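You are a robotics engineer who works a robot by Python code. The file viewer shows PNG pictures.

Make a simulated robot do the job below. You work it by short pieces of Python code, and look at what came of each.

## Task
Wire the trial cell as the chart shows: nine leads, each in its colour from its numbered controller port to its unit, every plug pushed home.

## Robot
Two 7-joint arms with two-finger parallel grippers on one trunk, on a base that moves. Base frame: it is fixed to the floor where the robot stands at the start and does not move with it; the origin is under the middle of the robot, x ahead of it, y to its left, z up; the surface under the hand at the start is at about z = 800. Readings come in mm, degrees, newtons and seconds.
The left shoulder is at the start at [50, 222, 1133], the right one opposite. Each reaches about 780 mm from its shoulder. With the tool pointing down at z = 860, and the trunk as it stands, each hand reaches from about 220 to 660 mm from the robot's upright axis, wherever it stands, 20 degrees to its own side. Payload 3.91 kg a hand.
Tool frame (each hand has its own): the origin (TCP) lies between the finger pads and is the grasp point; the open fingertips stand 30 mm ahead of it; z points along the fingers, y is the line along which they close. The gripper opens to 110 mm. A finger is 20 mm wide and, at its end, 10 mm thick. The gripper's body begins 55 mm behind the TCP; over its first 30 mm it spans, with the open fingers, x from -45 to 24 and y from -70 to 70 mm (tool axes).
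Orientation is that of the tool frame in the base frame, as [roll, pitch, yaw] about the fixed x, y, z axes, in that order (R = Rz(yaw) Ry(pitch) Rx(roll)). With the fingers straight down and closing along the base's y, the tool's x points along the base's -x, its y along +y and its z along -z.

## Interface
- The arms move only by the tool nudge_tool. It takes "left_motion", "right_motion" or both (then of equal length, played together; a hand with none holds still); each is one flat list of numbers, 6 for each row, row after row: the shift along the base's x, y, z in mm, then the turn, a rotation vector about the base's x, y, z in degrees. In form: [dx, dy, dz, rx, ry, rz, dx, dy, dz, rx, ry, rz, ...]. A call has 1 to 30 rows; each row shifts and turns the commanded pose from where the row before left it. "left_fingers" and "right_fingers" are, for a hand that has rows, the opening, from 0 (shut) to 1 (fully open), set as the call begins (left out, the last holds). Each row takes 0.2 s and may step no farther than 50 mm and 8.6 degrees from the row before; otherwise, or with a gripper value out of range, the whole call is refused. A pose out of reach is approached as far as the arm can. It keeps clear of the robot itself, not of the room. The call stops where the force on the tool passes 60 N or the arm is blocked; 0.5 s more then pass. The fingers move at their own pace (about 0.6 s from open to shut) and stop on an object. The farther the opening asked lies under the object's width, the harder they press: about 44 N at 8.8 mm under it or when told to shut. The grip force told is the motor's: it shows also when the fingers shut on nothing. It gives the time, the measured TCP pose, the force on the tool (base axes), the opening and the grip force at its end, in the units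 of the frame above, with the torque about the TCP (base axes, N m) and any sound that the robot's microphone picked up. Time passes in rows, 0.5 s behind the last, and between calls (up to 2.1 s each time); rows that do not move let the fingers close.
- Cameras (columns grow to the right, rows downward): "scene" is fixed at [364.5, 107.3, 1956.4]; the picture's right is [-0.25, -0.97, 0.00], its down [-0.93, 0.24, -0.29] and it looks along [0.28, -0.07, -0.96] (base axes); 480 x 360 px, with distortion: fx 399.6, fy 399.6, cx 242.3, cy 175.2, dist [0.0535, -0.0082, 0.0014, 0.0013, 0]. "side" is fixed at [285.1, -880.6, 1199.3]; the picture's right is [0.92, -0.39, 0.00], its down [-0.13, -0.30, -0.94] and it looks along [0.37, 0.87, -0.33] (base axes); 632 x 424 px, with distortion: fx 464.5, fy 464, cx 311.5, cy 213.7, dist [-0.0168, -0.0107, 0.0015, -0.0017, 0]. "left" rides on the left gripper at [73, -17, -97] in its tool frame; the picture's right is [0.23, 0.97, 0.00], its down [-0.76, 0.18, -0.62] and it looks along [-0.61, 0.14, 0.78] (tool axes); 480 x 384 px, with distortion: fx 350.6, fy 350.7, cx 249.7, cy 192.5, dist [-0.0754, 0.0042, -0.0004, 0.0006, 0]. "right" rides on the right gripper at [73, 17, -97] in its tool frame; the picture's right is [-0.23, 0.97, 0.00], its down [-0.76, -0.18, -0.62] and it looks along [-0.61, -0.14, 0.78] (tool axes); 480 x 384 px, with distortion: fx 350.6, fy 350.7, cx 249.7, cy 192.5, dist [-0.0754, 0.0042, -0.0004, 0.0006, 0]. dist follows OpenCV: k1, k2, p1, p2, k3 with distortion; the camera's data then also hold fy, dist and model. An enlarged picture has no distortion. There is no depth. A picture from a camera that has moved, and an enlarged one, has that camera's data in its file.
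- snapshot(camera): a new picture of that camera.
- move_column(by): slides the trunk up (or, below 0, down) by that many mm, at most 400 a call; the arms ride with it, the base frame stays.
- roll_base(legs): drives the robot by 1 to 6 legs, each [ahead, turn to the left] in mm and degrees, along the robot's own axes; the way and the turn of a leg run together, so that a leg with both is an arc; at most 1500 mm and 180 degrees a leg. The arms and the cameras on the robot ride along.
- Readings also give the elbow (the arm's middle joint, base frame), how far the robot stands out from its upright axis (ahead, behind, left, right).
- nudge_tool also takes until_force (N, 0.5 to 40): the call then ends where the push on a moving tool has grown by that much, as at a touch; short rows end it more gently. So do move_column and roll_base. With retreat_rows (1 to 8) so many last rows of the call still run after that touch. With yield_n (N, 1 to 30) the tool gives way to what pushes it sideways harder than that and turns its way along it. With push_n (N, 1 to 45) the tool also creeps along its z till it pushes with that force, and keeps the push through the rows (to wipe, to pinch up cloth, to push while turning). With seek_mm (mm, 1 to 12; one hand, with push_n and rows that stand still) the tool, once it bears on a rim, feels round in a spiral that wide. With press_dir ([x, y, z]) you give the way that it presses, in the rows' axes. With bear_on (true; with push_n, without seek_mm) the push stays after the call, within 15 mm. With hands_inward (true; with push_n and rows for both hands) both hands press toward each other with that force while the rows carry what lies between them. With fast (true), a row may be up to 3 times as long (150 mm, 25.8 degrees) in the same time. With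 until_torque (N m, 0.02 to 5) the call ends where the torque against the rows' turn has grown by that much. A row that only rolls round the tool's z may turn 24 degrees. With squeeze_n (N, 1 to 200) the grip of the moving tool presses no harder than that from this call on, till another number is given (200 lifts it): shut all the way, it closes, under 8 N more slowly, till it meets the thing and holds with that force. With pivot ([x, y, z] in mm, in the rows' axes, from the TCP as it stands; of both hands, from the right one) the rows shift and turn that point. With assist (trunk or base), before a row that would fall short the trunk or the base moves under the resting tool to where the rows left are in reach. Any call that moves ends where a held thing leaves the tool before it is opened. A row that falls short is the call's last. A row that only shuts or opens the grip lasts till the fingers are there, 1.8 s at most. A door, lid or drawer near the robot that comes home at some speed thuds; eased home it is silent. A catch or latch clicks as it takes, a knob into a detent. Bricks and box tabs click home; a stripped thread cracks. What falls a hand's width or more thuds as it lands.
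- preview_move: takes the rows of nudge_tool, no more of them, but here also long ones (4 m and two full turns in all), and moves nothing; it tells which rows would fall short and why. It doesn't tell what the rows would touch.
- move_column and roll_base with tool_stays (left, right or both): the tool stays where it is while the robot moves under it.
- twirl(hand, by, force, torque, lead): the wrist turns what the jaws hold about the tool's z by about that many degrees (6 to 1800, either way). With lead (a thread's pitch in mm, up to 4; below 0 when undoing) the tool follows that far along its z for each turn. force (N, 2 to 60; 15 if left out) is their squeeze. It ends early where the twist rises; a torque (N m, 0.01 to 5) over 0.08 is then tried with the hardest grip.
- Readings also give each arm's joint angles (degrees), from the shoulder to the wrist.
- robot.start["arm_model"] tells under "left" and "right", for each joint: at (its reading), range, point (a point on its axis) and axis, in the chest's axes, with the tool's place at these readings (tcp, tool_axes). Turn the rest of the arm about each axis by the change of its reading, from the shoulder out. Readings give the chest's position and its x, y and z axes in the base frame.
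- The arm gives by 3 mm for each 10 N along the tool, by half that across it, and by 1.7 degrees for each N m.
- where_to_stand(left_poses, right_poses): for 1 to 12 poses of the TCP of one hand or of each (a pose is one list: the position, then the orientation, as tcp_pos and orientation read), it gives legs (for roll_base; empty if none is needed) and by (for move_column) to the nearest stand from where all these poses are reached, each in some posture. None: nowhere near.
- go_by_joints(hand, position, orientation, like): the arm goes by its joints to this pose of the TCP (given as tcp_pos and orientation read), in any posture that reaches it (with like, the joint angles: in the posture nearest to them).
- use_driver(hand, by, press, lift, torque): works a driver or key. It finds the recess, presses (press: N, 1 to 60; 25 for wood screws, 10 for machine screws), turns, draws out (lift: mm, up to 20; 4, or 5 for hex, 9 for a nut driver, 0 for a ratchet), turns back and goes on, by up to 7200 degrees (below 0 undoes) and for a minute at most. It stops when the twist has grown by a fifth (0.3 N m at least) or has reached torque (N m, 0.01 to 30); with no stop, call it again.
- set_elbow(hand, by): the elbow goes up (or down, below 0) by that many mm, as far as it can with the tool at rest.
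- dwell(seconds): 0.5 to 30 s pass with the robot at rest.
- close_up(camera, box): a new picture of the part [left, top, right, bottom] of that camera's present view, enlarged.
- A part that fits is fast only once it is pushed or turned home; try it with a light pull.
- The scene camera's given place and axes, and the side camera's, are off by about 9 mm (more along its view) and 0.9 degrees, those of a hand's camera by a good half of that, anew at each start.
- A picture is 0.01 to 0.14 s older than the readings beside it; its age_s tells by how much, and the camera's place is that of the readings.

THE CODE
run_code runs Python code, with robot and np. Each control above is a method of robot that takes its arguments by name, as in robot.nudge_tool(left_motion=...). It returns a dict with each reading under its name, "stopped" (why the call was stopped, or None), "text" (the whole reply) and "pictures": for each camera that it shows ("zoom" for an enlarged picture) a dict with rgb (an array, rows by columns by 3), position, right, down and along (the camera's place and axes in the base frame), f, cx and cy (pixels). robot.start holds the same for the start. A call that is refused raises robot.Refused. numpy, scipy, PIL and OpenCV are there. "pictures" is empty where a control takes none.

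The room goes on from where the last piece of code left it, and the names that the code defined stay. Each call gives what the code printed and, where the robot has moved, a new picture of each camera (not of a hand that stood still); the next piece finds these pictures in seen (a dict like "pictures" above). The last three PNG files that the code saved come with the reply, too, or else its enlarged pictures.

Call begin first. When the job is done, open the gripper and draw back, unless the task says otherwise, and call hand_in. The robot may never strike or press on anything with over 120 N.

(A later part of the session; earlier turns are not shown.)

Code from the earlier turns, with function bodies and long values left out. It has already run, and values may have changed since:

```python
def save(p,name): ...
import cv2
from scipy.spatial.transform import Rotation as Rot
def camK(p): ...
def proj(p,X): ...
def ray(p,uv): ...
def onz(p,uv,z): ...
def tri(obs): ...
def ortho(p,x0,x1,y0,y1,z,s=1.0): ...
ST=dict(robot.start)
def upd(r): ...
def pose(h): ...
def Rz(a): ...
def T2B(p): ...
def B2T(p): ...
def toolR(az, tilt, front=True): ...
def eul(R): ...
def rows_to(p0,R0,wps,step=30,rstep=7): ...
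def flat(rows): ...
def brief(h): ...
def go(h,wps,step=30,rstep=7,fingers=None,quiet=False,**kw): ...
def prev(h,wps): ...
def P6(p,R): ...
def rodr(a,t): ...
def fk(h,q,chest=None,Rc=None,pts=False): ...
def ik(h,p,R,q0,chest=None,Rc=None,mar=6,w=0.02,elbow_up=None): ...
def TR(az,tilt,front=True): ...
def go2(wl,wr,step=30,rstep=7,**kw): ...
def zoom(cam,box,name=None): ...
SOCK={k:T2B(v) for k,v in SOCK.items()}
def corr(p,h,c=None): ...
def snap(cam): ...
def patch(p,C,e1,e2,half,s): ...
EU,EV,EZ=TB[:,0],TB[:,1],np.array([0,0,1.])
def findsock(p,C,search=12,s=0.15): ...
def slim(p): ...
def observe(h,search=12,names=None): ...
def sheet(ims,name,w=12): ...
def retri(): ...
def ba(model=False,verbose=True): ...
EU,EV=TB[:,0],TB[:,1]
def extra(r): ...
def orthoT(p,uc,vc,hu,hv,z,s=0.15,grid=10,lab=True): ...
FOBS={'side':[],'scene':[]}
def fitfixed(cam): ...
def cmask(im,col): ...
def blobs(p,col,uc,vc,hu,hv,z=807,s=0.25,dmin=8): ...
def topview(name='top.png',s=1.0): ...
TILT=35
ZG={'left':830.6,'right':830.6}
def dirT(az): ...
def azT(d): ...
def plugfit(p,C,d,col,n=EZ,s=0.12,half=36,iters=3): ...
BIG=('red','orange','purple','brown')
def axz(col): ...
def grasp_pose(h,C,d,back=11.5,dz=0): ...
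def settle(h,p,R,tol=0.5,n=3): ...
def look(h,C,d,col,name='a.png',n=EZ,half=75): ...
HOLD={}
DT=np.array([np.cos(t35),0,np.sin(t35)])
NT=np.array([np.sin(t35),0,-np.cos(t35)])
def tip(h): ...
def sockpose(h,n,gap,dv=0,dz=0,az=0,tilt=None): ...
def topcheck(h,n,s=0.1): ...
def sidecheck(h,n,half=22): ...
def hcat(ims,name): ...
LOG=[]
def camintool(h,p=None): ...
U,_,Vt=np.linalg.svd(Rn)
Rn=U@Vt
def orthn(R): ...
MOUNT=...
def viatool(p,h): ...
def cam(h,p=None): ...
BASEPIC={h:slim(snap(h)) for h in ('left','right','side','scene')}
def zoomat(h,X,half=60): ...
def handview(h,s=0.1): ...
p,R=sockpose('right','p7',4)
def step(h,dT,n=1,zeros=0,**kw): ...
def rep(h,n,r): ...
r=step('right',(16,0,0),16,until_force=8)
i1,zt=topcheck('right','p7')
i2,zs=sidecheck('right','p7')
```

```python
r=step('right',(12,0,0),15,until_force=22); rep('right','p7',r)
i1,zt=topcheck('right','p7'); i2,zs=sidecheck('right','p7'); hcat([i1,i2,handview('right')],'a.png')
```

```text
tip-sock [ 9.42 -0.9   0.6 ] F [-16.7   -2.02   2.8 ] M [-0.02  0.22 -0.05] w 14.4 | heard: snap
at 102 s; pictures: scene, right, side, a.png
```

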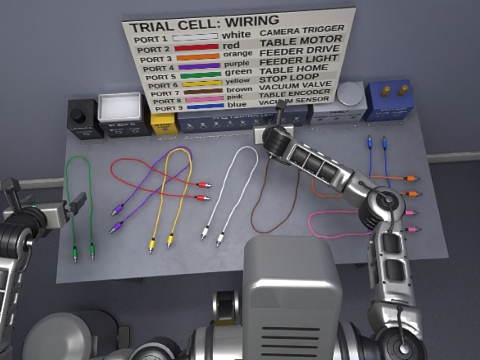

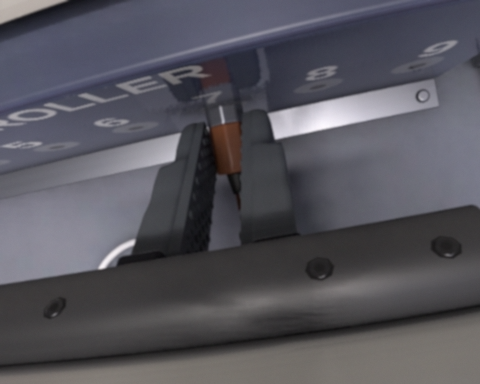

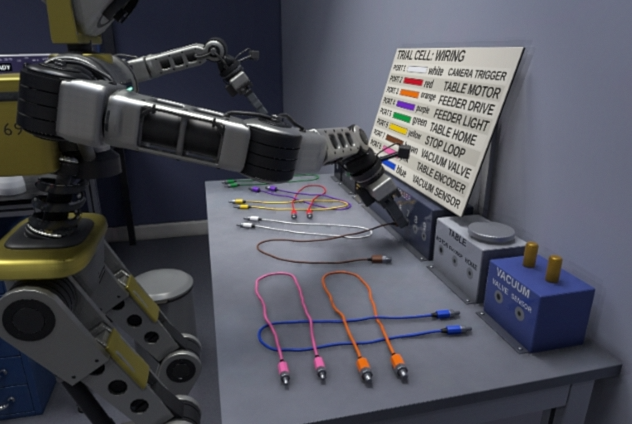

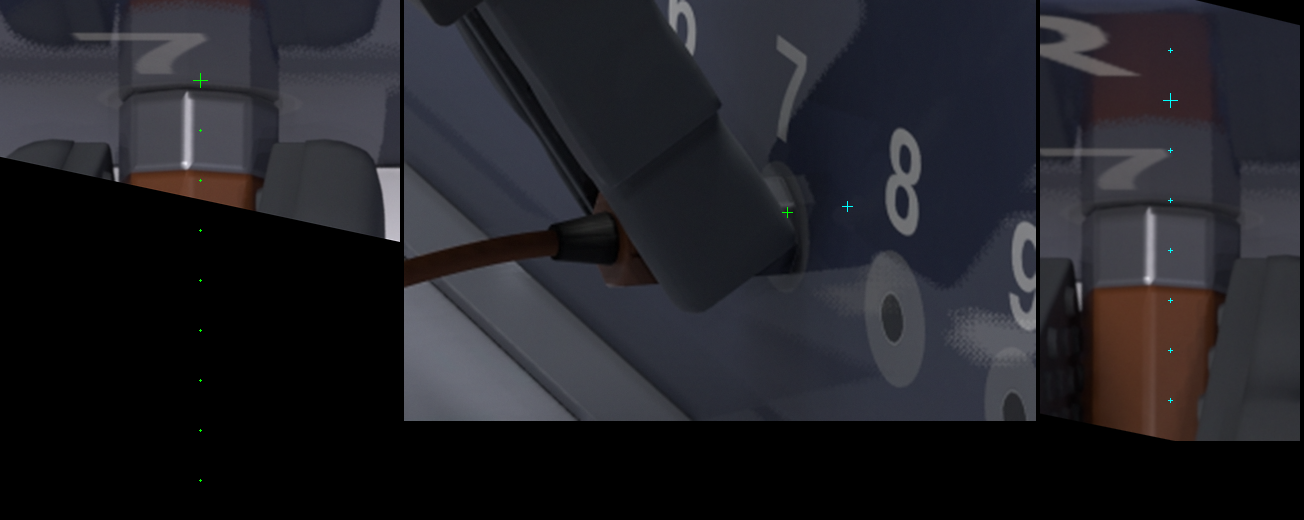

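```python
r=step('right',(-5,0,0),4,2); rep('right','p7',r)
r=step('right',(-2,0,0),2,3); rep('right','p7',r)
```

```text
tip-sock [ 9.41 -0.98  0.54] F [-7.58 -0.21  1.9 ] M [0.02 0.16 0.02] w 14.4 | 
  tip-sock [ 9.39 -0.93  0.58] F [-2.31  1.02 -0.1 ] M [0.01 0.09 0.02] w 14.4 |
at 105 s; pictures: scene, side
```

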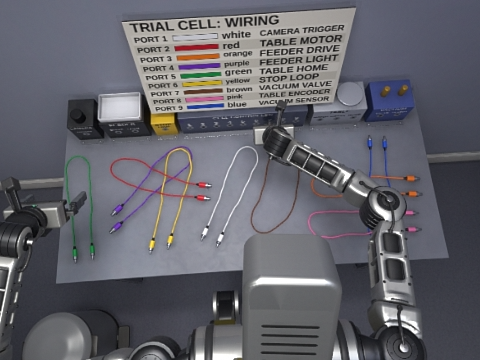

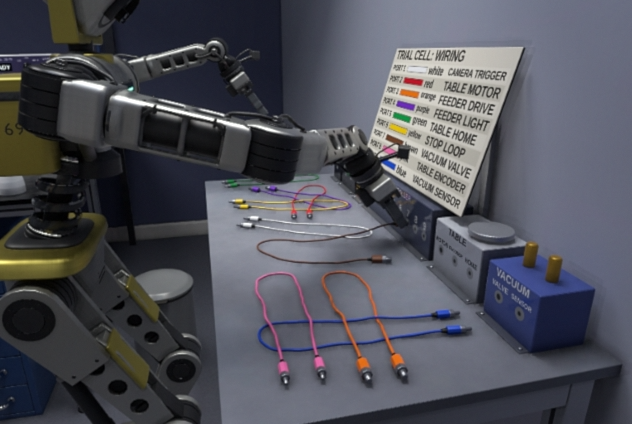

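```python
r=step('right',(-2.5,0,0),2,3); rep('right','p7',r)
r=step('right',(2,0,0),2,2); rep('right','p7',r)
r=upd(robot.nudge_tool(right_motion=[0]*18,right_fingers=27/110)); rep('right','p7',r)
pp,RR=pose('right')
go('right',[(pp+T2B([-12,0,30]),None),(pp+T2B([-40,0,70]),None)],step=10)
i1=zoomat('right',SOCK['p7']-15*EU,60)['rgb']; i2,zs=sidecheck('right','p7'); hcat([i1,i2],'a.png')
```

```text
tip-sock [10.96 -0.75  0.1 ] F [ 3.97  1.1  -0.7 ] M [ 0.02 -0.09  0.03] w 14.4 | 
  tip-sock [10.93 -0.81 -0.01] F [-0.21  0.06  1.1 ] M [ 0.02 -0.03  0.03] w 14.4 | 
  tip-sock [10.93 -0.81 -0.01] F [-0.29  1.07 -0.7 ] M [-0.01 -0.02  0.01] w 27.6 | 
right T [784.16  63.88 938.  ] ori [-179.8, -34.9, -9.9] F [ 1.2 -0.5  0.2] w 27.6 ff 0.1 q [80.7, 19.3, -84.8, 83.2, -130.6, 75.5, 66.5] t 110.0
at 110 s; pictures: scene, right, side, a.png
```

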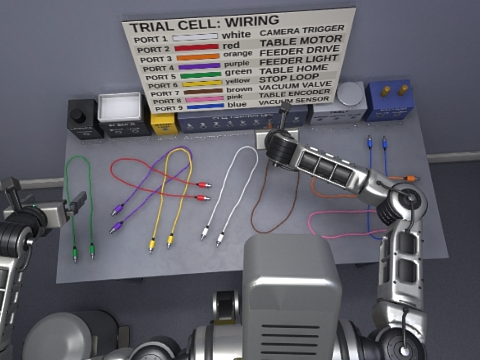

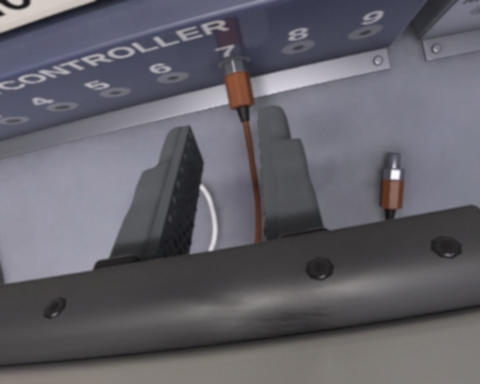

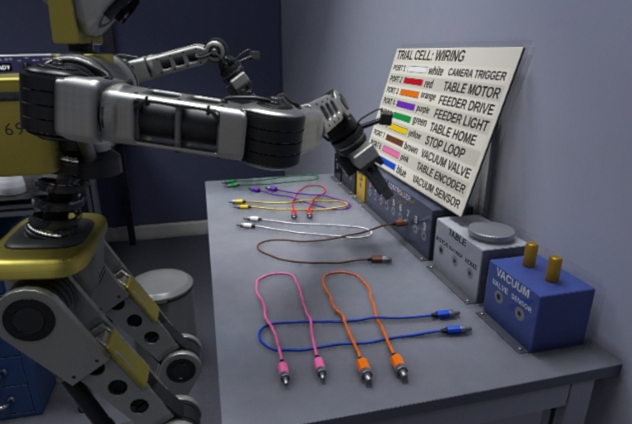

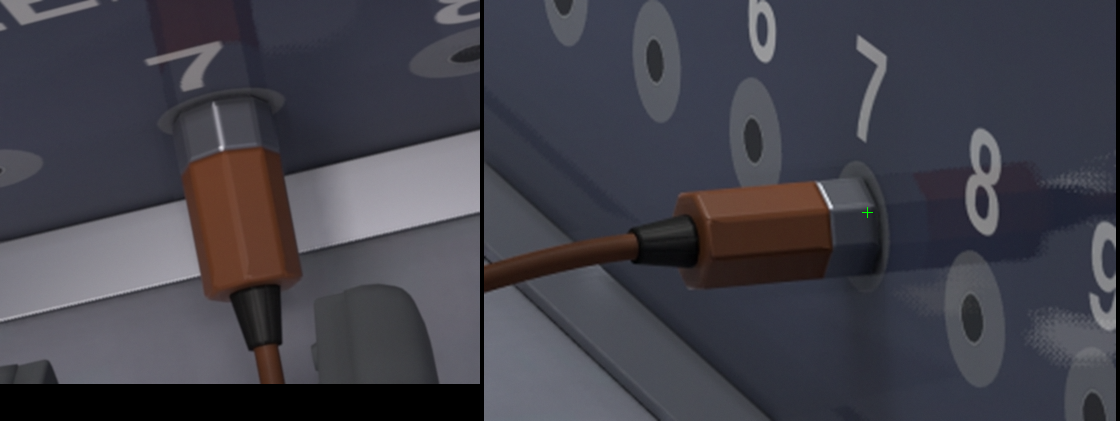

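```python
YOFF={'right':-0.8,'left':0.0}; ZOFF={'right':0.4,'left':0.4}
TIPL={True:29.0,False:None}
CUR={}
def hover(h,col,u,v,az,dz=35,via=None,opening=34,tilt=TILT):
    C=T2B([u,v,axz(col)]); d=dirT(az); p,R=grasp_pose(h,C,d,dz=dz)
    wps=(via or [])+[(p+[0,0,45],R),(p,R)]
    r=go(h,wps,step=22,rstep=6,fingers=opening/110,quiet=True)
    if r['stopped']: brief(h); return
    settle(h,p,R,tol=1.5,n=1); brief(h)
    C,d,im=look(h,C,d,col,half=85); CUR[h]=dict(C=C,d=d,col=col)
def grab(h,back=11.5,lift=38):
    C,d,col=CUR[h]['C'],CUR[h]['d'],CUR[h]['col']
    p,R=grasp_pose(h,C,d,back)
    go(h,[(p+[0,0,14],R)],step=8,rstep=3,quiet=True)
    C,d,im0=look(h,C,d,col,name=None); p,R=grasp_pose(h,C,d,back)
    r=go(h,[(p+[0,0,8],R),(p,R)],step=3,until_force=6,quiet=True)
    C1,d1,im1=look(h,C,d,col,name=None); pp,RR=pose(h); ct=RR.T@(C1-pp); dt=RR.T@d1
    print('in tool',ct,dt,'tcp z',pp[2])
    if abs(ct[1])>4 or abs(dt[1])>0.15 or pp[2]>ZG[h]+2.5: print('NOT closing'); hcat([im0,im1],'a.png'); return False
    r=upd(robot.nudge_tool(**{h+'_motion':[0]*18,h+'_fingers':0})); print('width',ST[h+'_gripper_width'],ST[h+'_finger_force'],extra(r))
    ct[1]=YOFF[h]; L=TIPL[col in BIG] or 28
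    HOLD[h]=dict(tip=ct+L*DT,col=col,C=ct)
    if lift: go(h,[(pose(h)[0]+[0,0,lift],None)],step=8,quiet=True)
    hcat([im1,handview(h)],'a.png'); return True
hover('right','blue',774.5,-281.7,-2,via=[(T2B([740,-100,950]),TR(0,35))])
```

```text
right T [ 762.2  -281.41  864.5 ] ori [179.8, -35.0, -12.1] F [ 0.33 -0.15  0.  ] w 34.5 ff 0.0 q [71.8, 63.3, -85.8, 84.7, -115.7, 46.1, 32.5] t 114.4
blue C [ 773.67 -283.06  806.3 ] az -6.2 {'len': np.float64(20.8), 'wid': 13.6, 'kl': np.float64(0.4), 'kr': np.float64(0.1)}
at 114 s; pictures: scene, right, side, a.png
```

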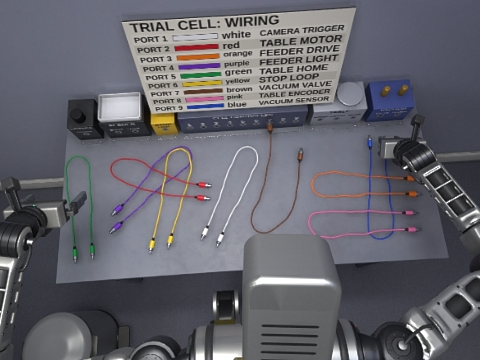

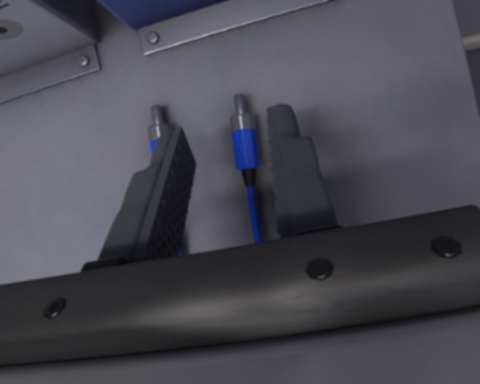

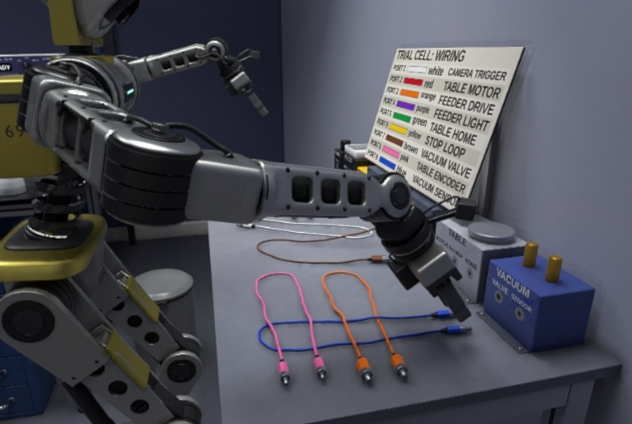

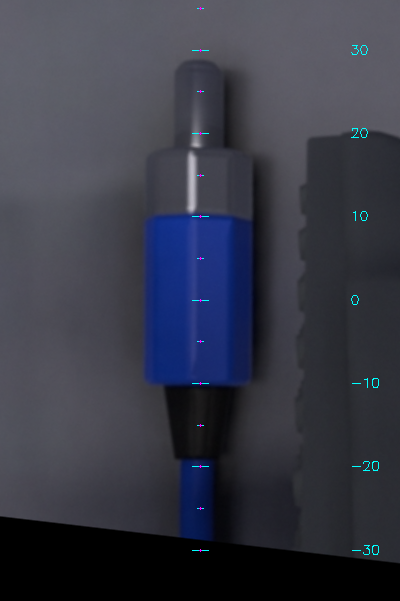

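```python
TIPL={True:28.8,False:28.8}
def holerad(n): return 4.8 if n in('drive','light','motor','valve','p2','p3','p4','p7') else 3.4
def measure(h,n):
    im,z=topcheck(h,n); St=B2T(SOCK[n]); s=0.1
    g=orthoT(z,St[0],St[1],10,16,St[2],s,lab=False).astype(np.float32).mean(2); lg=np.log(g+5)
    c=B2T(z['position']); ratio=(St[0]-c[0])/(c[2]-St[2]); sh=(St[1]-c[1])/(c[2]-St[2])
    ky,kx=np.meshgrid(np.arange(-5,5.01,s),np.arange(-12,12.01,s),indexing='ij')
    hz=-ky/ratio; rr=np.hypot(kx+sh*hz,hz); R0=holerad(n)
    inn=(rr<R0-0.2)&(rr>R0*0.4); out=(rr>R0+0.5)&(rr<R0+3.5)
    sc=cv2.filter2D(lg,-1,(out/out.sum()-inn/inn.sum()).astype(np.float32))
    sub=sc[100-28:100+29,160-40:160+41]; i,j=np.unravel_index(np.argmax(sub),sub.shape)
    du=-(i-28)*s; dv=-(j-40)*s
    cv2.drawMarker(im,(int(200-dv/s),int(80-du/s)),(255,0,0),cv2.MARKER_TILTED_CROSS,12)
    return du,dv,float(sub.max()),im
def approach(h,n,via=None,gap=7,first=30):
    p,R=sockpose(h,n,first,dz=ZOFF[h])
    r=go(h,(via or [])+[(p,R)],step=14,rstep=5,quiet=True)
    if r['stopped']: brief(h); return None
    p,R=sockpose(h,n,gap+3,dz=ZOFF[h]); r=go(h,[(p,R)],step=4,rstep=2,until_force=6,quiet=True)
    if r['stopped']: brief(h); return None
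    p,R=sockpose(h,n,gap,dz=ZOFF[h]); settle(h,p,R,tol=0.1,n=1); brief(h)
    return aim(h,n)
def aim(h,n):
    du,dv,sc,im=measure(h,n); e=B2T(tip(h)-SOCK[n])
    print('tip-sock',e,'hole seen at du %.1f dv %.1f score %.2f'%(du,dv,sc),'=> move v by %.1f'%(dv-e[1]))
    i2,zs=sidecheck(h,n); hcat([im,i2,handview(h)],'b.png')
    AIM[h]=(dv-e[1],ZOFF[h]-e[2],-(e[0]-du)); return AIM[h]
AIM={}
if grab('right'): approach('right','sensor')
```

```text
blue C [ 773.4  -283.91  806.3 ] az -6.3 {'len': np.float64(20.5), 'wid': 13.4, 'kl': np.float64(0.1), 'kr': np.float64(0.4)}
blue C [ 774.08 -283.19  806.3 ] az -6.7 {'len': np.float64(20.6), 'wid': 13.3, 'kl': np.float64(0.7), 'kr': np.float64(0.1)}
in tool [-4.41 -0.03 27.45] [0.82 0.   0.57] tcp z 831.4
width 11.3 44.7 
right T [ 805.98 -322.06  867.9 ] ori [-179.7, -34.9, -10.5] F [-0.72 -0.53 -0.8 ] w 11.3 ff 44.1 q [72.6, 56.3, -83.4, 64.5, -101.3, 44.2, 10.9] t 122.7
tip-sock [-6.62 -0.73 -0.37] hole seen at du -0.7 dv -0.2 score 0.47 => move v by 0.5
at 123 s; pictures: scene, right, side, a.png, b.png
```

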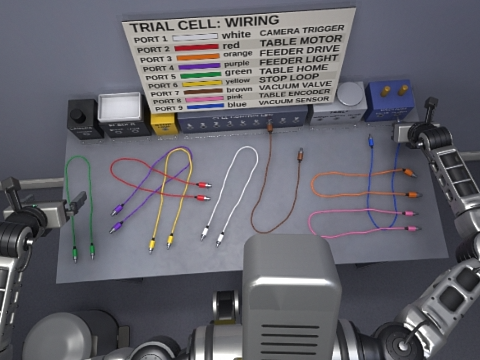

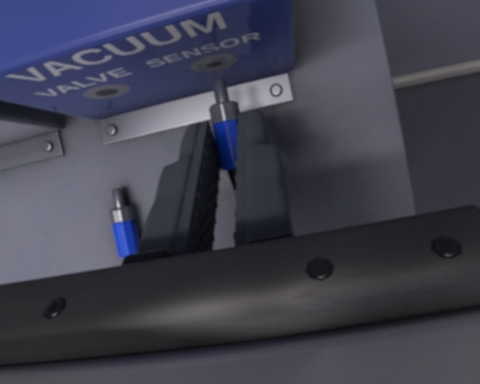

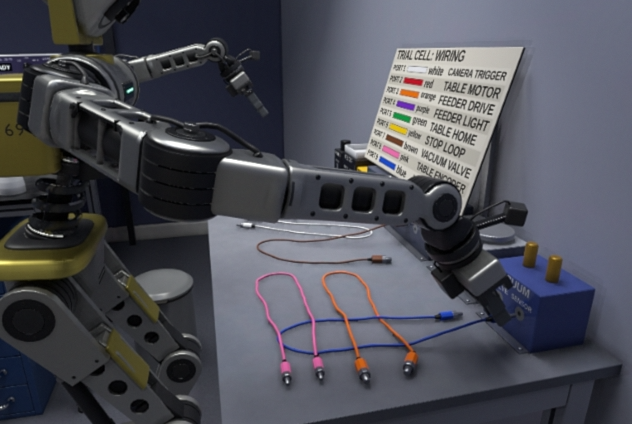

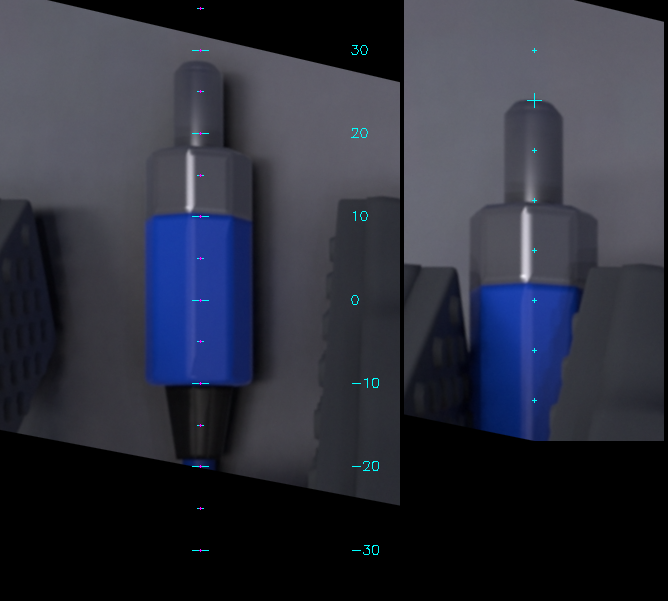

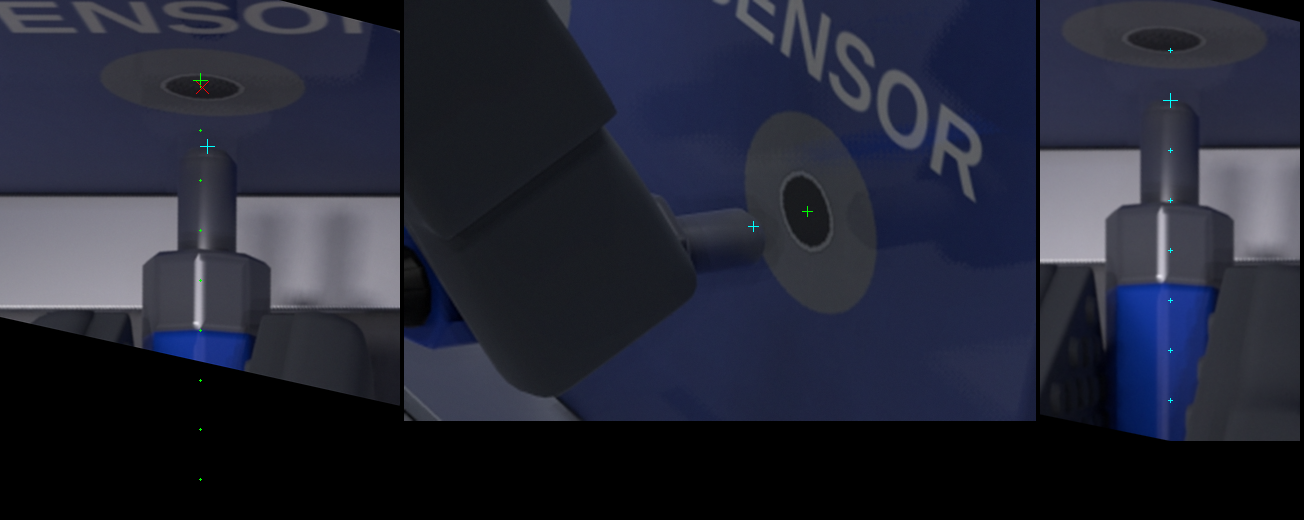

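```python
DONE={}
def feed(h,n,dv=None,dz=None):
    a=AIM[h]; dv=a[0] if dv is None else dv; dz=a[1] if dz is None else dz
    g=a[2]; adv=max(0,min(2,g-3))
    r=step(h,(adv,dv,dz),2,1); rep(h,n,r)
    L=g-adv+11; r=step(h,(L,0,0),int(L),until_force=7); rep(h,n,r)
    depth=B2T(tip(h)-SOCK[n])[0]; snapd='snap' in r['text']
    return depth,snapd
def home(h,n,snapd=False):
    r=step(h,(14,0,0),16,until_force=20); rep(h,n,r); snapd=snapd or 'snap' in r['text']
    i1,zt=topcheck(h,n); i2,zs=sidecheck(h,n); hcat([i1,i2,handview(h)],'b.png')
    return snapd
def fmean(h): return B2T(ST.get(h+'_mean force',ST[h+'_force']))
def unload(h,n):
    r=step(h,(0,0,0),1,2)
    for i in range(5):
        F=fmean(h)
        if F[0]>-1.5: break
        r=step(h,(max(-6,F[0]/2.5),0,0),2,3); 
    print('  unloaded',fmean(h))
    F=fmean(h); dpull=min(0,-(3.0-F[0])/2.5)
    r=step(h,(dpull,0,0),2,3); print('  pull',fmean(h),'tip',B2T(tip(h)-SOCK[n]),extra(r)); Fp=fmean(h)[0]
    r=step(h,(max(0,Fp)/2.5+0.5,0,0),2,3); print('  back',fmean(h),extra(r)); return Fp
def release(h,n,w=None):
    w=w or ST[h+'_gripper_width']+12
    r=upd(robot.nudge_tool(**{h+'_motion':[0]*18,h+'_fingers':w/110})); pp,RR=pose(h)
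    r=go(h,[(pp+T2B([-10,0,30]),None),(pp+T2B([-35,0,65]),None)],step=10,quiet=True)
    i1=zoomat(h,SOCK[n]-15*EU,50)['rgb']; DONE[n]=HOLD[h]['col']; del HOLD[h]
    i2,zs=sidecheck(h,n); hcat([i1,i2],'c.png'); print('released',n,extra(r))
def insert(h,n,dv=None,dz=None):
    depth,s=feed(h,n,dv,dz)
    if depth<4:
        print('on the rim'); i1,zt=topcheck(h,n); i2,zs=sidecheck(h,n); hcat([i1,i2,handview(h)],'b.png'); return False
    return finish(h,n,s)
def finish(h,n,s=False):
    if not home(h,n,s): print('NO SNAP'); return False
    Fp=unload(h,n)
    if Fp<1.5: print('pull test unclear'); return False
    release(h,n); return True
insert('right','sensor',dz=1.4)
```

```text
tip-sock [-6.73 -1.18  1.63] F [-0.38 -0.17 -0.2 ] M [0.03 0.02 0.03] w 11.3 | 
  tip-sock [ 4.53 -0.39  2.44] F [-1.64 -0.49 -0.1 ] M [-0.03 -0.01 -0.06] w 11.3 | stopped in row 14 (right hand): the force on the tool changed by as much as was asked; the commanded pose now lies on the row's line, as far along as the tool got
  tip-sock [10.23  0.1   1.57] F [-5.72  1.33  2.6 ] M [-0.02  0.04  0.02] w 11.3 | heard: snap | stopped in row 16 (right hand): the force on the tool changed by as much as was asked; the commanded pose now lies on the row's line, as far along as the tool got
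  unloaded [-0.2   0.05 -0.64]
  pull [ 2.31 -0.55 -0.26] tip [10.24  0.02  1.6 ] 
  back [-0.05  0.16  0.01] 
released sensor
at 138 s; pictures: scene, right, side, b.png, c.png
```

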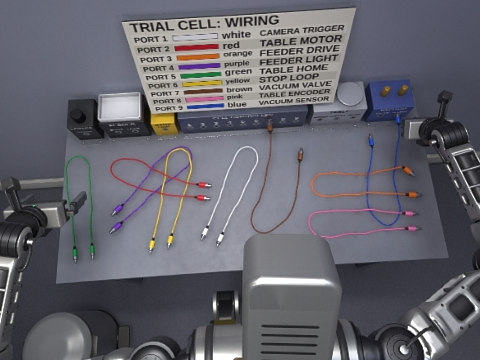

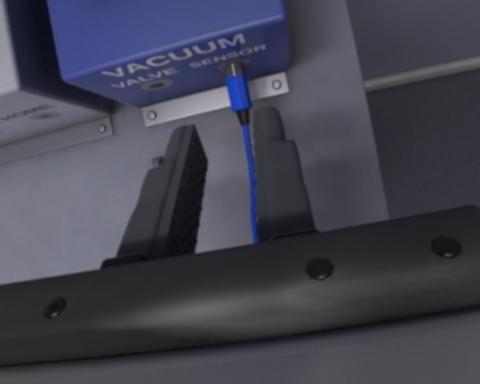

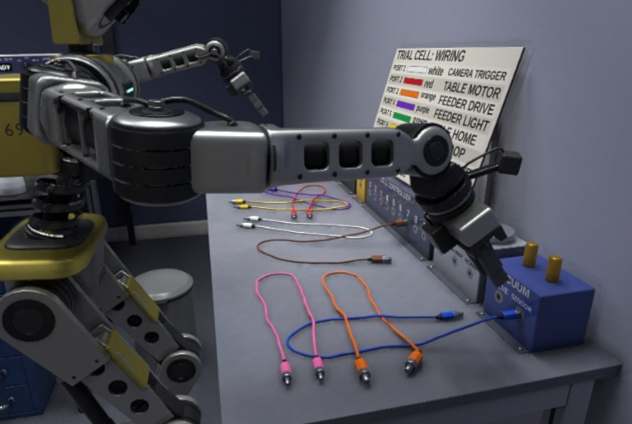

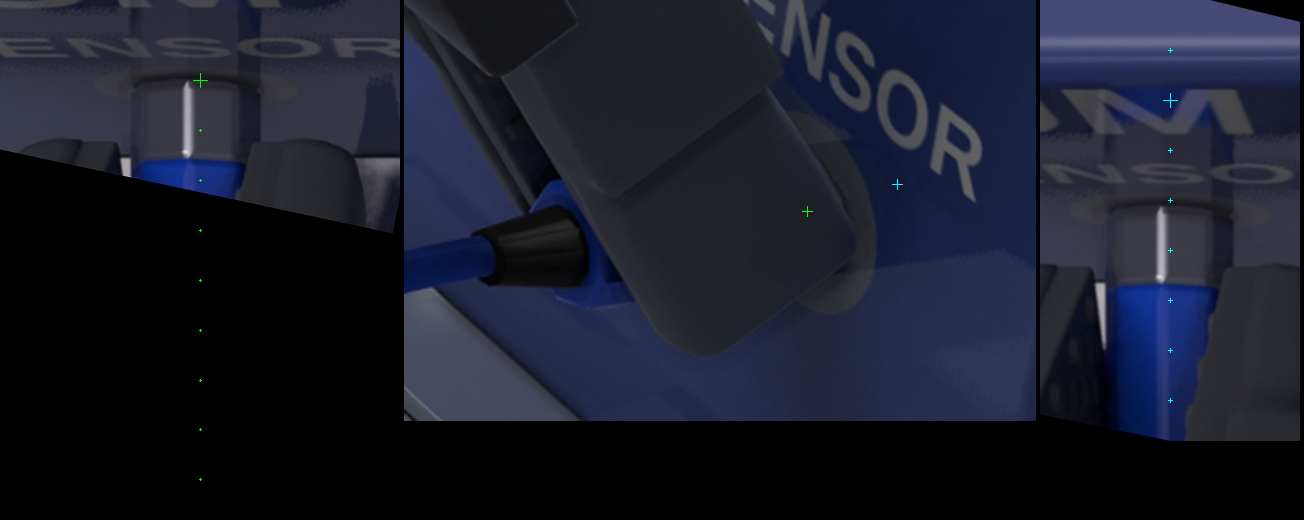

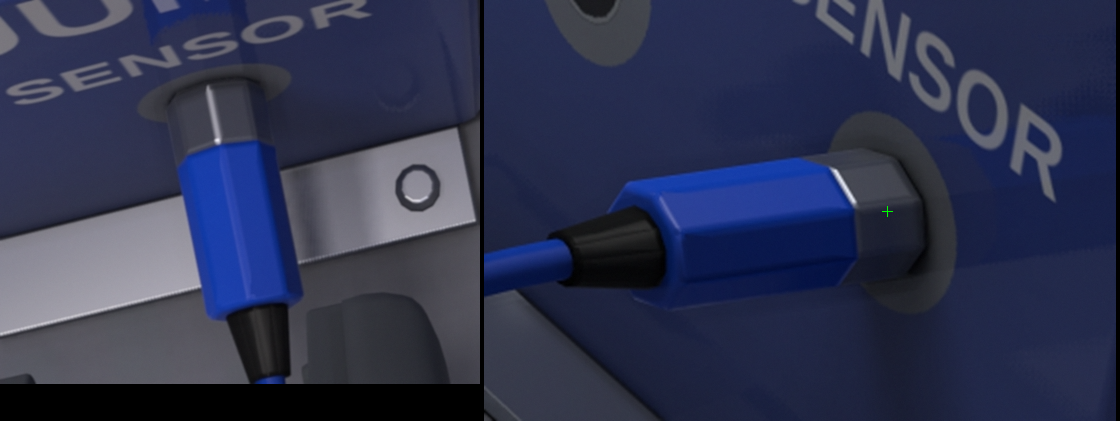

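```python
def axz(col): return 807.7 if col in BIG else 805.6
ZOFF={'right':0.6,'left':0.6}
PARK={'right':(T2B([470,-400,1020]),TR(0,20)),'left':(T2B([480,660,1030]),TR(0,20))}
go('right',[(T2B([700,-340,1000]),TR(0,35)),PARK['right']],step=25)
topview();
def iktest(h,u,v,az,z=831,tilt=TILT,back=11.5,q0=None,front=True):
    p=T2B([u,v,z])-back*dirT(az); R=TR(az,tilt,front); out=[]
    for q7 in (-140,0,140):
        q=np.array(q0 or [95,50,-100,95,-90,80,0],float); q[6]=q7
        qq,e=ik(h,p,R,q); 
        if e<1: out.append(np.round(qq))
    print(h,(u,v,az),*{tuple(o):o for o in out}.values())
for a in [(685,270,-98),(645,280,-100),(627,523,128),(576,524,125),(520,425,170),(525,375,168),(540,275,155),(520,232,152),(510,640,-172),(515,593,-172)]: iktest('left',*a)
for a in [(690,-330,-120),(615,-333,-95),(565,-310,-92),(515,-310,-92)]: iktest('right',*a)
```

```text
right T [ 470.58 -400.4  1019.7 ] ori [-180.0, -20.1, -10.0] F [-0.05  0.3  -0.5 ] w 23.3 ff 0.0 q [86.9, 117.1, -75.4, 115.4, -82.8, 79.9, -1.8] t 141.0
left (685, 270, -98) [ 77.  44. -98.  78. -60.  59. -77.] [ 68.  44. -84.  78. -69.  65. -74.] [ 67.  44. -82.  78. 110. -65. 106.]
left (645, 280, -100) [  78.   51. -101.   89.  -61.   56.  -77.] [ 68.  51. -87.  89. -69.  62. -73.] [ 69.  51. -87.  89. 111. -62. 107.]
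left (627, 523, 128) [  83.   47. -107.   77. -102.  100.  160.] [  87.   46. -115.   77.  -98.   96.  161.]
left (576, 524, 125) [  81.   56. -106.   93. -105.  101.  166.] [  85.   56. -111.   93. -104.   99.  166.]
left (520, 425, 170) [  84.   54. -110.   96.  -78.   96. -149.] [  80.   55. -104.   96.  -80.   98. -148.]
left (525, 375, 168) [  83.   47. -109.   96.  -76.   95. -144.] [  78.   48. -102.   96.  -79.   98. -143.]
left (540, 275, 155) [  82.   27. -107.   90.  -76.   97. -142.] [  77.   28. -100.   90.  -80.  101. -141.]
left (520, 232, 152) [  81.   21. -106.   91.  -75.   96. -138.] [  76.   22. -100.   91.  -79.  101. -136.]
left (510, 640, -172)
left (515, 593, -172)
right (690, -330, -120) [  81.   37. -107.   52. -106.   94.  138.] [  85.   37. -114.   52. -101.   91.  138.]
right (615, -333, -95) [  77.   61. -101.   95. -124.   93.  135.] [  90.   58. -119.   95. -118.   87.  139.]
right (565, -310, -92) [  75.   67. -101.  110. -127.   96.  141.] [  89.   64. -119.  110. -123.   91.  145.]
right (515, -310, -92) [  75.   73. -104.  120. -130.   97.  146.] [  87.   72. -118.  120. -128.   93.  148.]
at 141 s; pictures: scene, right, side, top.png
```

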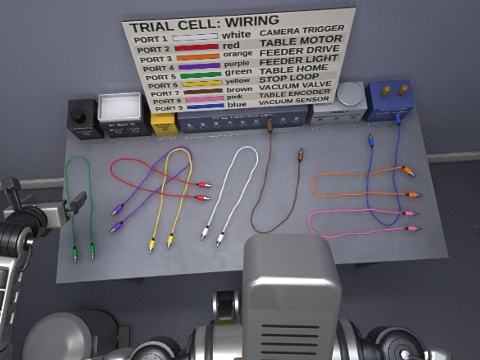

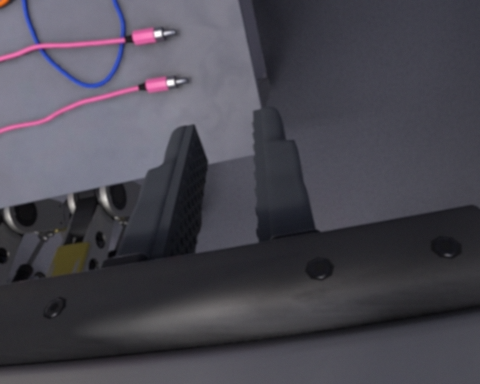

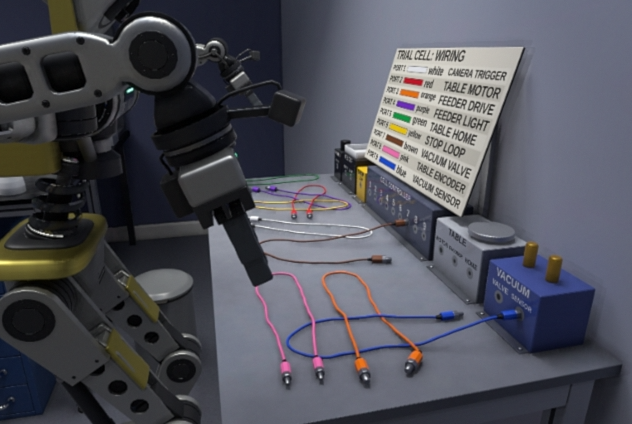

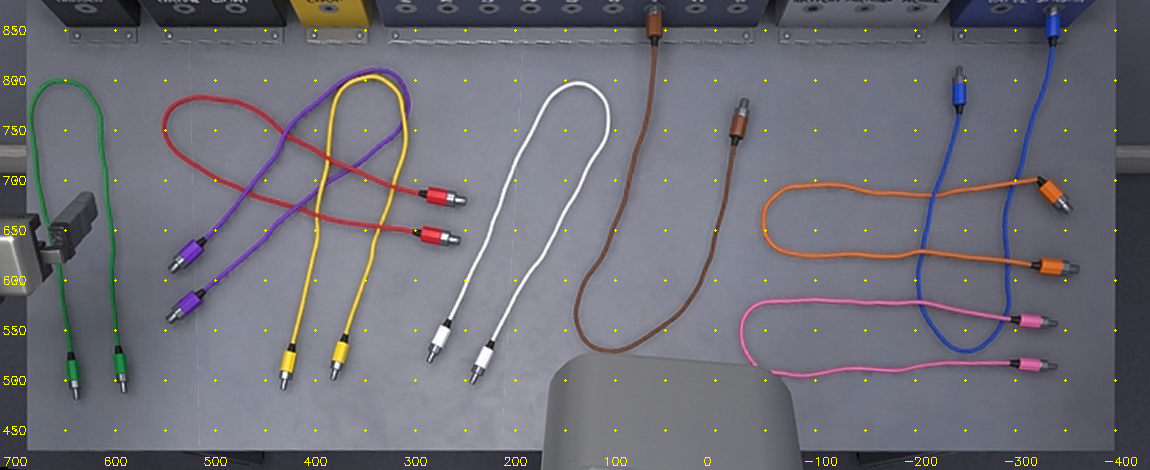

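```python
hover('left','red',684,275,-100,via=[(T2B([640,420,1000]),TR(-60,35))],opening=32)
```

```text
left T [686.35 287.44 865.9 ] ori [179.9, -34.9, -110.1] F [-0.23  0.16  0.9 ] w 31.9 ff 0.1 q [76.0, 46.2, -89.3, 80.2, -63.7, 66.8, -75.1] t 146.1
red C [683.13 276.62 807.7 ] az -100.2 {'len': np.float64(20.4), 'wid': 15.1, 'kl': np.float64(-0.0), 'kr': np.float64(0.5)}
at 146 s; pictures: scene, left, side, a.png
```

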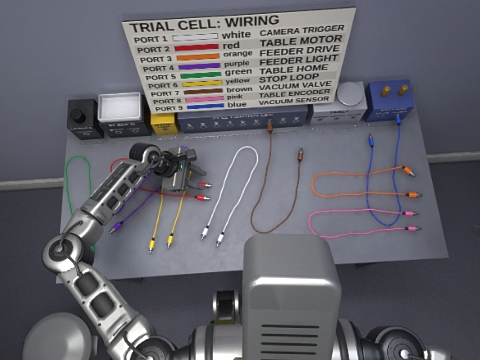

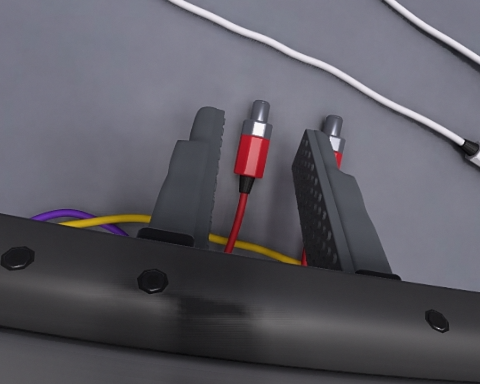

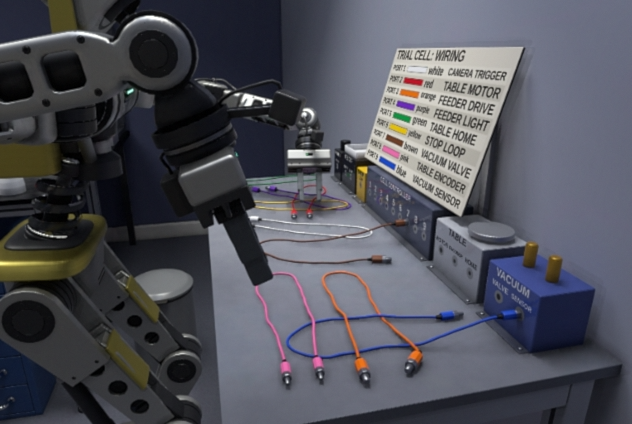

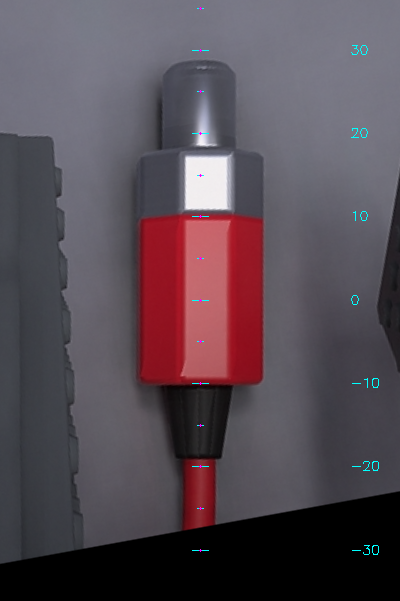

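```python
def tippose(h,u,v,z,az):
    R=TR(az,TILT); return T2B([u,v,z])-R@HOLD[h]['tip'],R
if grab('left'):
    approach('left','p2',via=[tippose('left',740,250,855,-55),tippose('left',790,260,850,-15)])
```

```text
red C [684.03 276.58 807.7 ] az -100.1 {'len': np.float64(20.8), 'wid': 15.2, 'kl': np.float64(0.0), 'kr': np.float64(0.7)}
red C [683.66 276.58 807.7 ] az -100.1 {'len': np.float64(20.5), 'wid': 15.1, 'kl': np.float64(-0.0), 'kr': np.float64(0.0)}
in tool [-3.31 -0.46 24.9 ] [0.82 0.   0.57] tcp z 830.0
width 13.5 44.4 
left T [805.67 265.32 866.6 ] ori [179.6, -35.2, -9.9] F [ 0.24 -0.77  0.9 ] w 13.5 ff 44.0 q [79.4, 31.4, -94.6, 82.3, -129.5, 59.7, 64.2] t 157.7
tip-sock [-7.38  0.96  1.26] hole seen at du -0.5 dv 0.1 score 0.46 => move v by -0.9
at 158 s; pictures: scene, left, side, a.png, b.png
```

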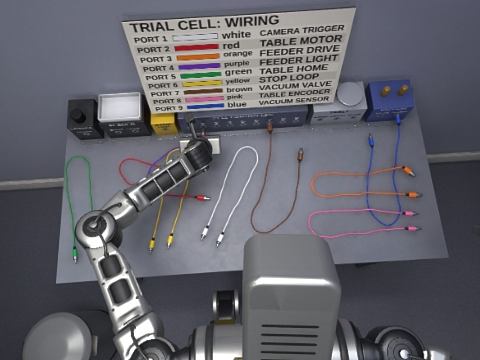

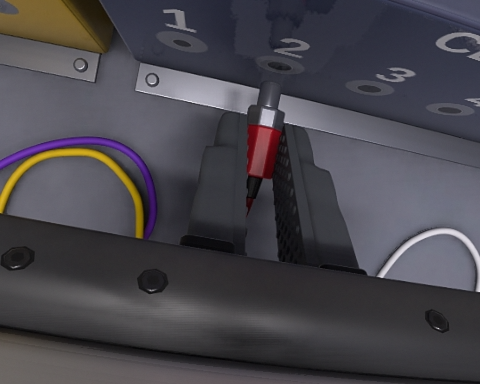

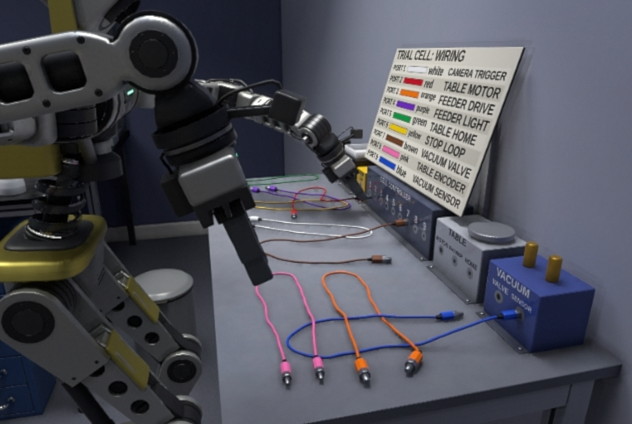

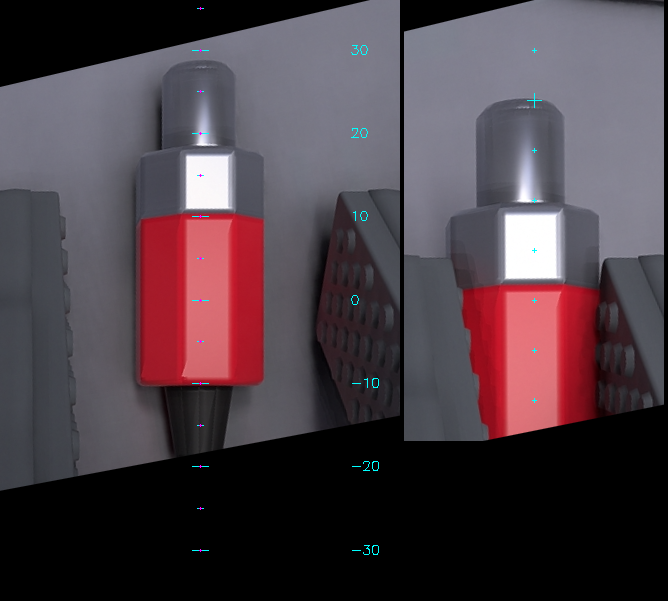

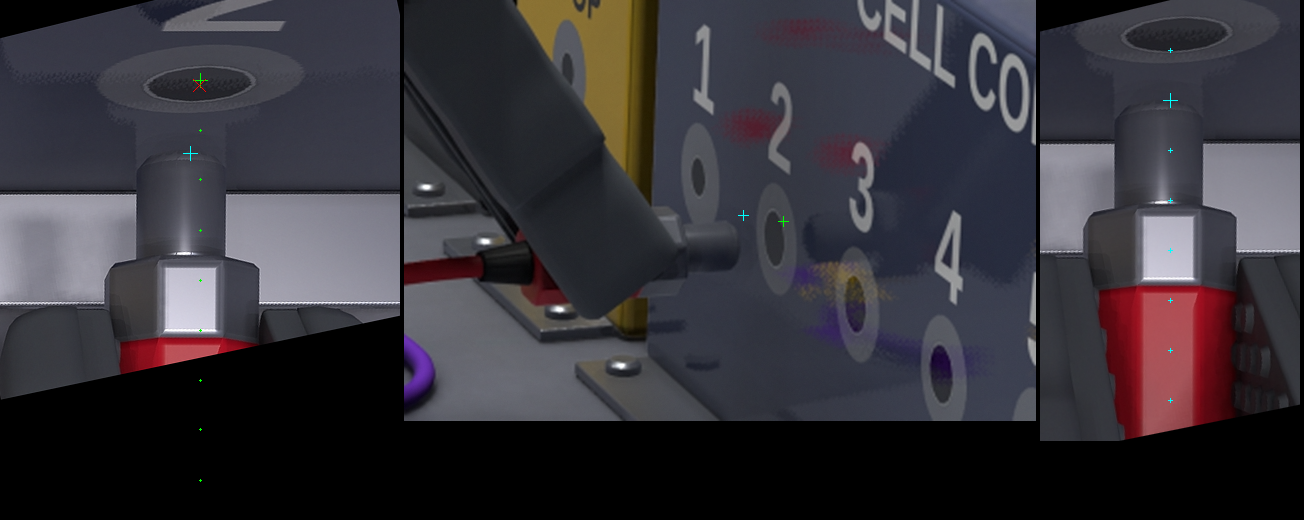

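```python
FOBS['side']=[o for o in FOBS['side'][:4]]; fitfixed('side')
TH=[]; new=[]
for n in ['valve','home','encoder','motor','p9','p8','p6','p5','p4','p3','p2','p1']:
    u,v=proj(cam('side',BASEPIC['side']),SOCK[n]); z=zoom('side',[u-50,v-34,u+50,v+34]); zc=cam('side',z)
    f=findsock(zc,SOCK[n],9)
    if f is None: continue
    TH.append(cv2.resize(f[3],(100,100)))
    if f[0]: new.append((slim(z),proj(zc,f[1]),SOCK[n],0.2)); print(n,end=' ')
sheet(TH,'a.png')
if len(new)>5: FOBS['side']=new; fitfixed('side')
```

```text
side [-0.7   0.64  1.86 -0.2  -0.08  0.07] res [ 0.05 -0.16 -0.27 -0.1  -0.09  0.21  0.27  0.1 ]
valve home encoder motor p9 p8 p6 p5 p4 p3 p2 p1 side [ 0.45  1.94  5.57 -0.14 -0.02  0.16] res [-0.31  0.09  0.02 -0.08  0.11 -0.04  0.26  0.06  0.13  0.22  0.04 -0.63 -0.12  0.15 -0.02  0.36  0.02  0.32 -0.24 -0.82  0.25 -0.09 -0.13  0.24]
at 158 s; pictures: a.png
```

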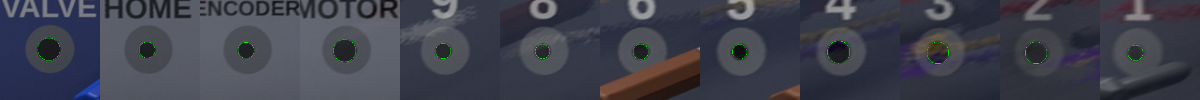

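```python
def pinr(h): return 4.4 if HOLD[h]['col'] in BIG else 3.0
def edgepair(g,r,s,search):
    # g: rows along the pin, columns across; returns offset (mm, + = toward higher column) and score
    prof=cv2.GaussianBlur(np.log(g.astype(np.float32)+10),(0,0),1.2)
    G=np.linalg.norm(np.gradient(prof,axis=1).mean(0),axis=-1); c=len(G)//2; best=[]
    for k in range(-int(search/s),int(search/s)+1):
        sc=max(np.sqrt(G[c+k-int(round(rr/s))]*G[c+k+int(round(rr/s))]) for rr in (r-0.1,r,r+0.1))
        best.append((sc,k*s))
    sc,o=max(best); return o,sc
def pinlat(h,s=0.1):
    pp,RR=pose(h); X=tip(h); d=RR@DT; n=RR@NT; l=np.cross(n,d); z=zoomat(h,X-12*d,65)
    im,a=patch(z,X-12*d,-l,-d,22,s); c=len(a)//2
    o,sc=edgepair(im[int(c-(12-2.5)/s):int(c-(12-8.5)/s)],pinr(h),s,2.8)
    for sg in(-1,1):
        x=int(round(c+(o+sg*pinr(h))/s)); cv2.line(im,(x,int(c-18/s)),(x,int(c-12/s)),(255,0,0),1)
    for t in range(-30,10,5): cv2.drawMarker(im,(int(round(c+o/s)),int(c-(t+12)/s)),(0,255,255),cv2.MARKER_CROSS,14 if t==0 else 4)
    HOLD[h]['tip']=HOLD[h]['tip']+RR.T@(-l*o)
    return o,sc,im[:,c-130:c+130]
def pinvert(h,n,du,dv,s=0.1):
    # du,dv: where the hand camera saw the hole, i.e. the error of the hand's reading
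    X=tip(h)-du*EU-dv*EV; X[2]=SOCK[n][2]
    z=zoomat('side',SOCK[n]-10*EU,24)
    im,a=patch(z,X,EU,-EZ,16,s); c=len(a)//2
    w=X-z['position']; el=np.arctan2(-w[2],w@EV); r=pinr(h)/np.cos(el); sl=(w@EU)/(w@EV)*pinr(h)
    o,sc=edgepair(im[:,int(c-6.5/s):int(c-2/s)].transpose(1,0,2),r,s,4.5)
    for sg in(-1,1):
        y=int(round(c+(o+sg*r)/s)); cv2.line(im,(int(c+0.5/s),y),(int(c+3/s),y),(255,0,0),1)
    for x in range(0,2*c,12): cv2.circle(im,(x,c),1,(0,255,0),-1)
    cv2.drawMarker(im,(c,int(round(c+o/s))),(0,255,255),cv2.MARKER_CROSS,10)
    return -o,sc,cv2.resize(im,None,fx=1.4,fy=1.4)
def aim(h,n):
    o,sl,i3=pinlat(h); du,dv,sc,im=measure(h,n); e=B2T(tip(h)-SOCK[n])
    zz,sv,i2=pinvert(h,n,du,dv)
    print('pin lateral %.1f (%.3f)'%(o,sl),'tip-sock',e,'hole at du %.1f dv %.1f (%.2f)'%(du,dv,sc),'pin height by side %.1f (%.3f)'%(zz,sv),'=> move v %.1f z %.1f'%(dv-e[1],-zz))
    hcat([im,i2,i3],'b.png')
    AIM[h]=(dv-e[1],-zz,-(e[0]-du)); return AIM[h]
aim('left','p2')
```

```text
pin lateral -1.2 (0.299) tip-sock [-7.38  2.16  1.25] hole at du -0.5 dv 0.1 (0.46) pin height by side -1.3 (0.053) => move v -2.1 z 1.3
at 158 s; pictures: b.png
```

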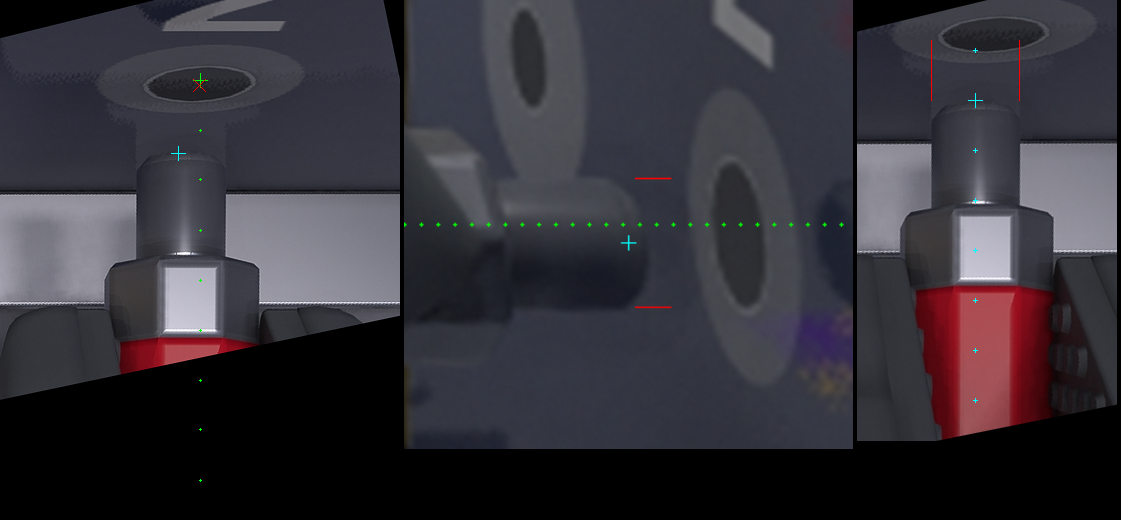

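```python
YOFF['left']=-1.2; ZOFF['left']=2.0
insert('left','p2')
go('left',[(T2B([640,480,1020]),TR(30,35))],step=25)
topview('a.png');
```

```text
tip-sock [-4.65 -0.23  2.18] F [ 0.16  0.84 -0.8 ] M [-0.01 -0.01  0.01] w 13.5 | 
  tip-sock [4.97 0.92 1.5 ] F [-1.12  0.62 -0.2 ] M [0.02 0.02 0.01] w 13.5 | stopped in row 15 (left hand): the force on the tool changed by as much as was asked; the commanded pose now lies on the row's line, as far along as the tool got
  tip-sock [11.83  0.32  1.76] F [-3.27  1.86  2.1 ] M [0.06 0.05 0.04] w 13.5 | heard: snap | stopped in row 16 (left hand): the force on the tool changed by as much as was asked; the commanded pose now lies on the row's line, as far along as the tool got
  unloaded [-0.87  1.64 -0.13]
  pull [ 2.24  2.62 -0.17] tip [11.76  0.35  1.85] 
  back [0.08 3.14 0.07] 
released p2 
left T [ 640.86  480.78 1020.  ] ori [179.6, -34.9, 19.9] F [-1.3  -0.13 -1.  ] w 25.4 ff 0.1 q [94.1, 76.5, -84.6, 123.5, -117.8, 88.8, 76.0] t 175.9
at 176 s; pictures: scene, left, side, b.png, c.png, a.png
```

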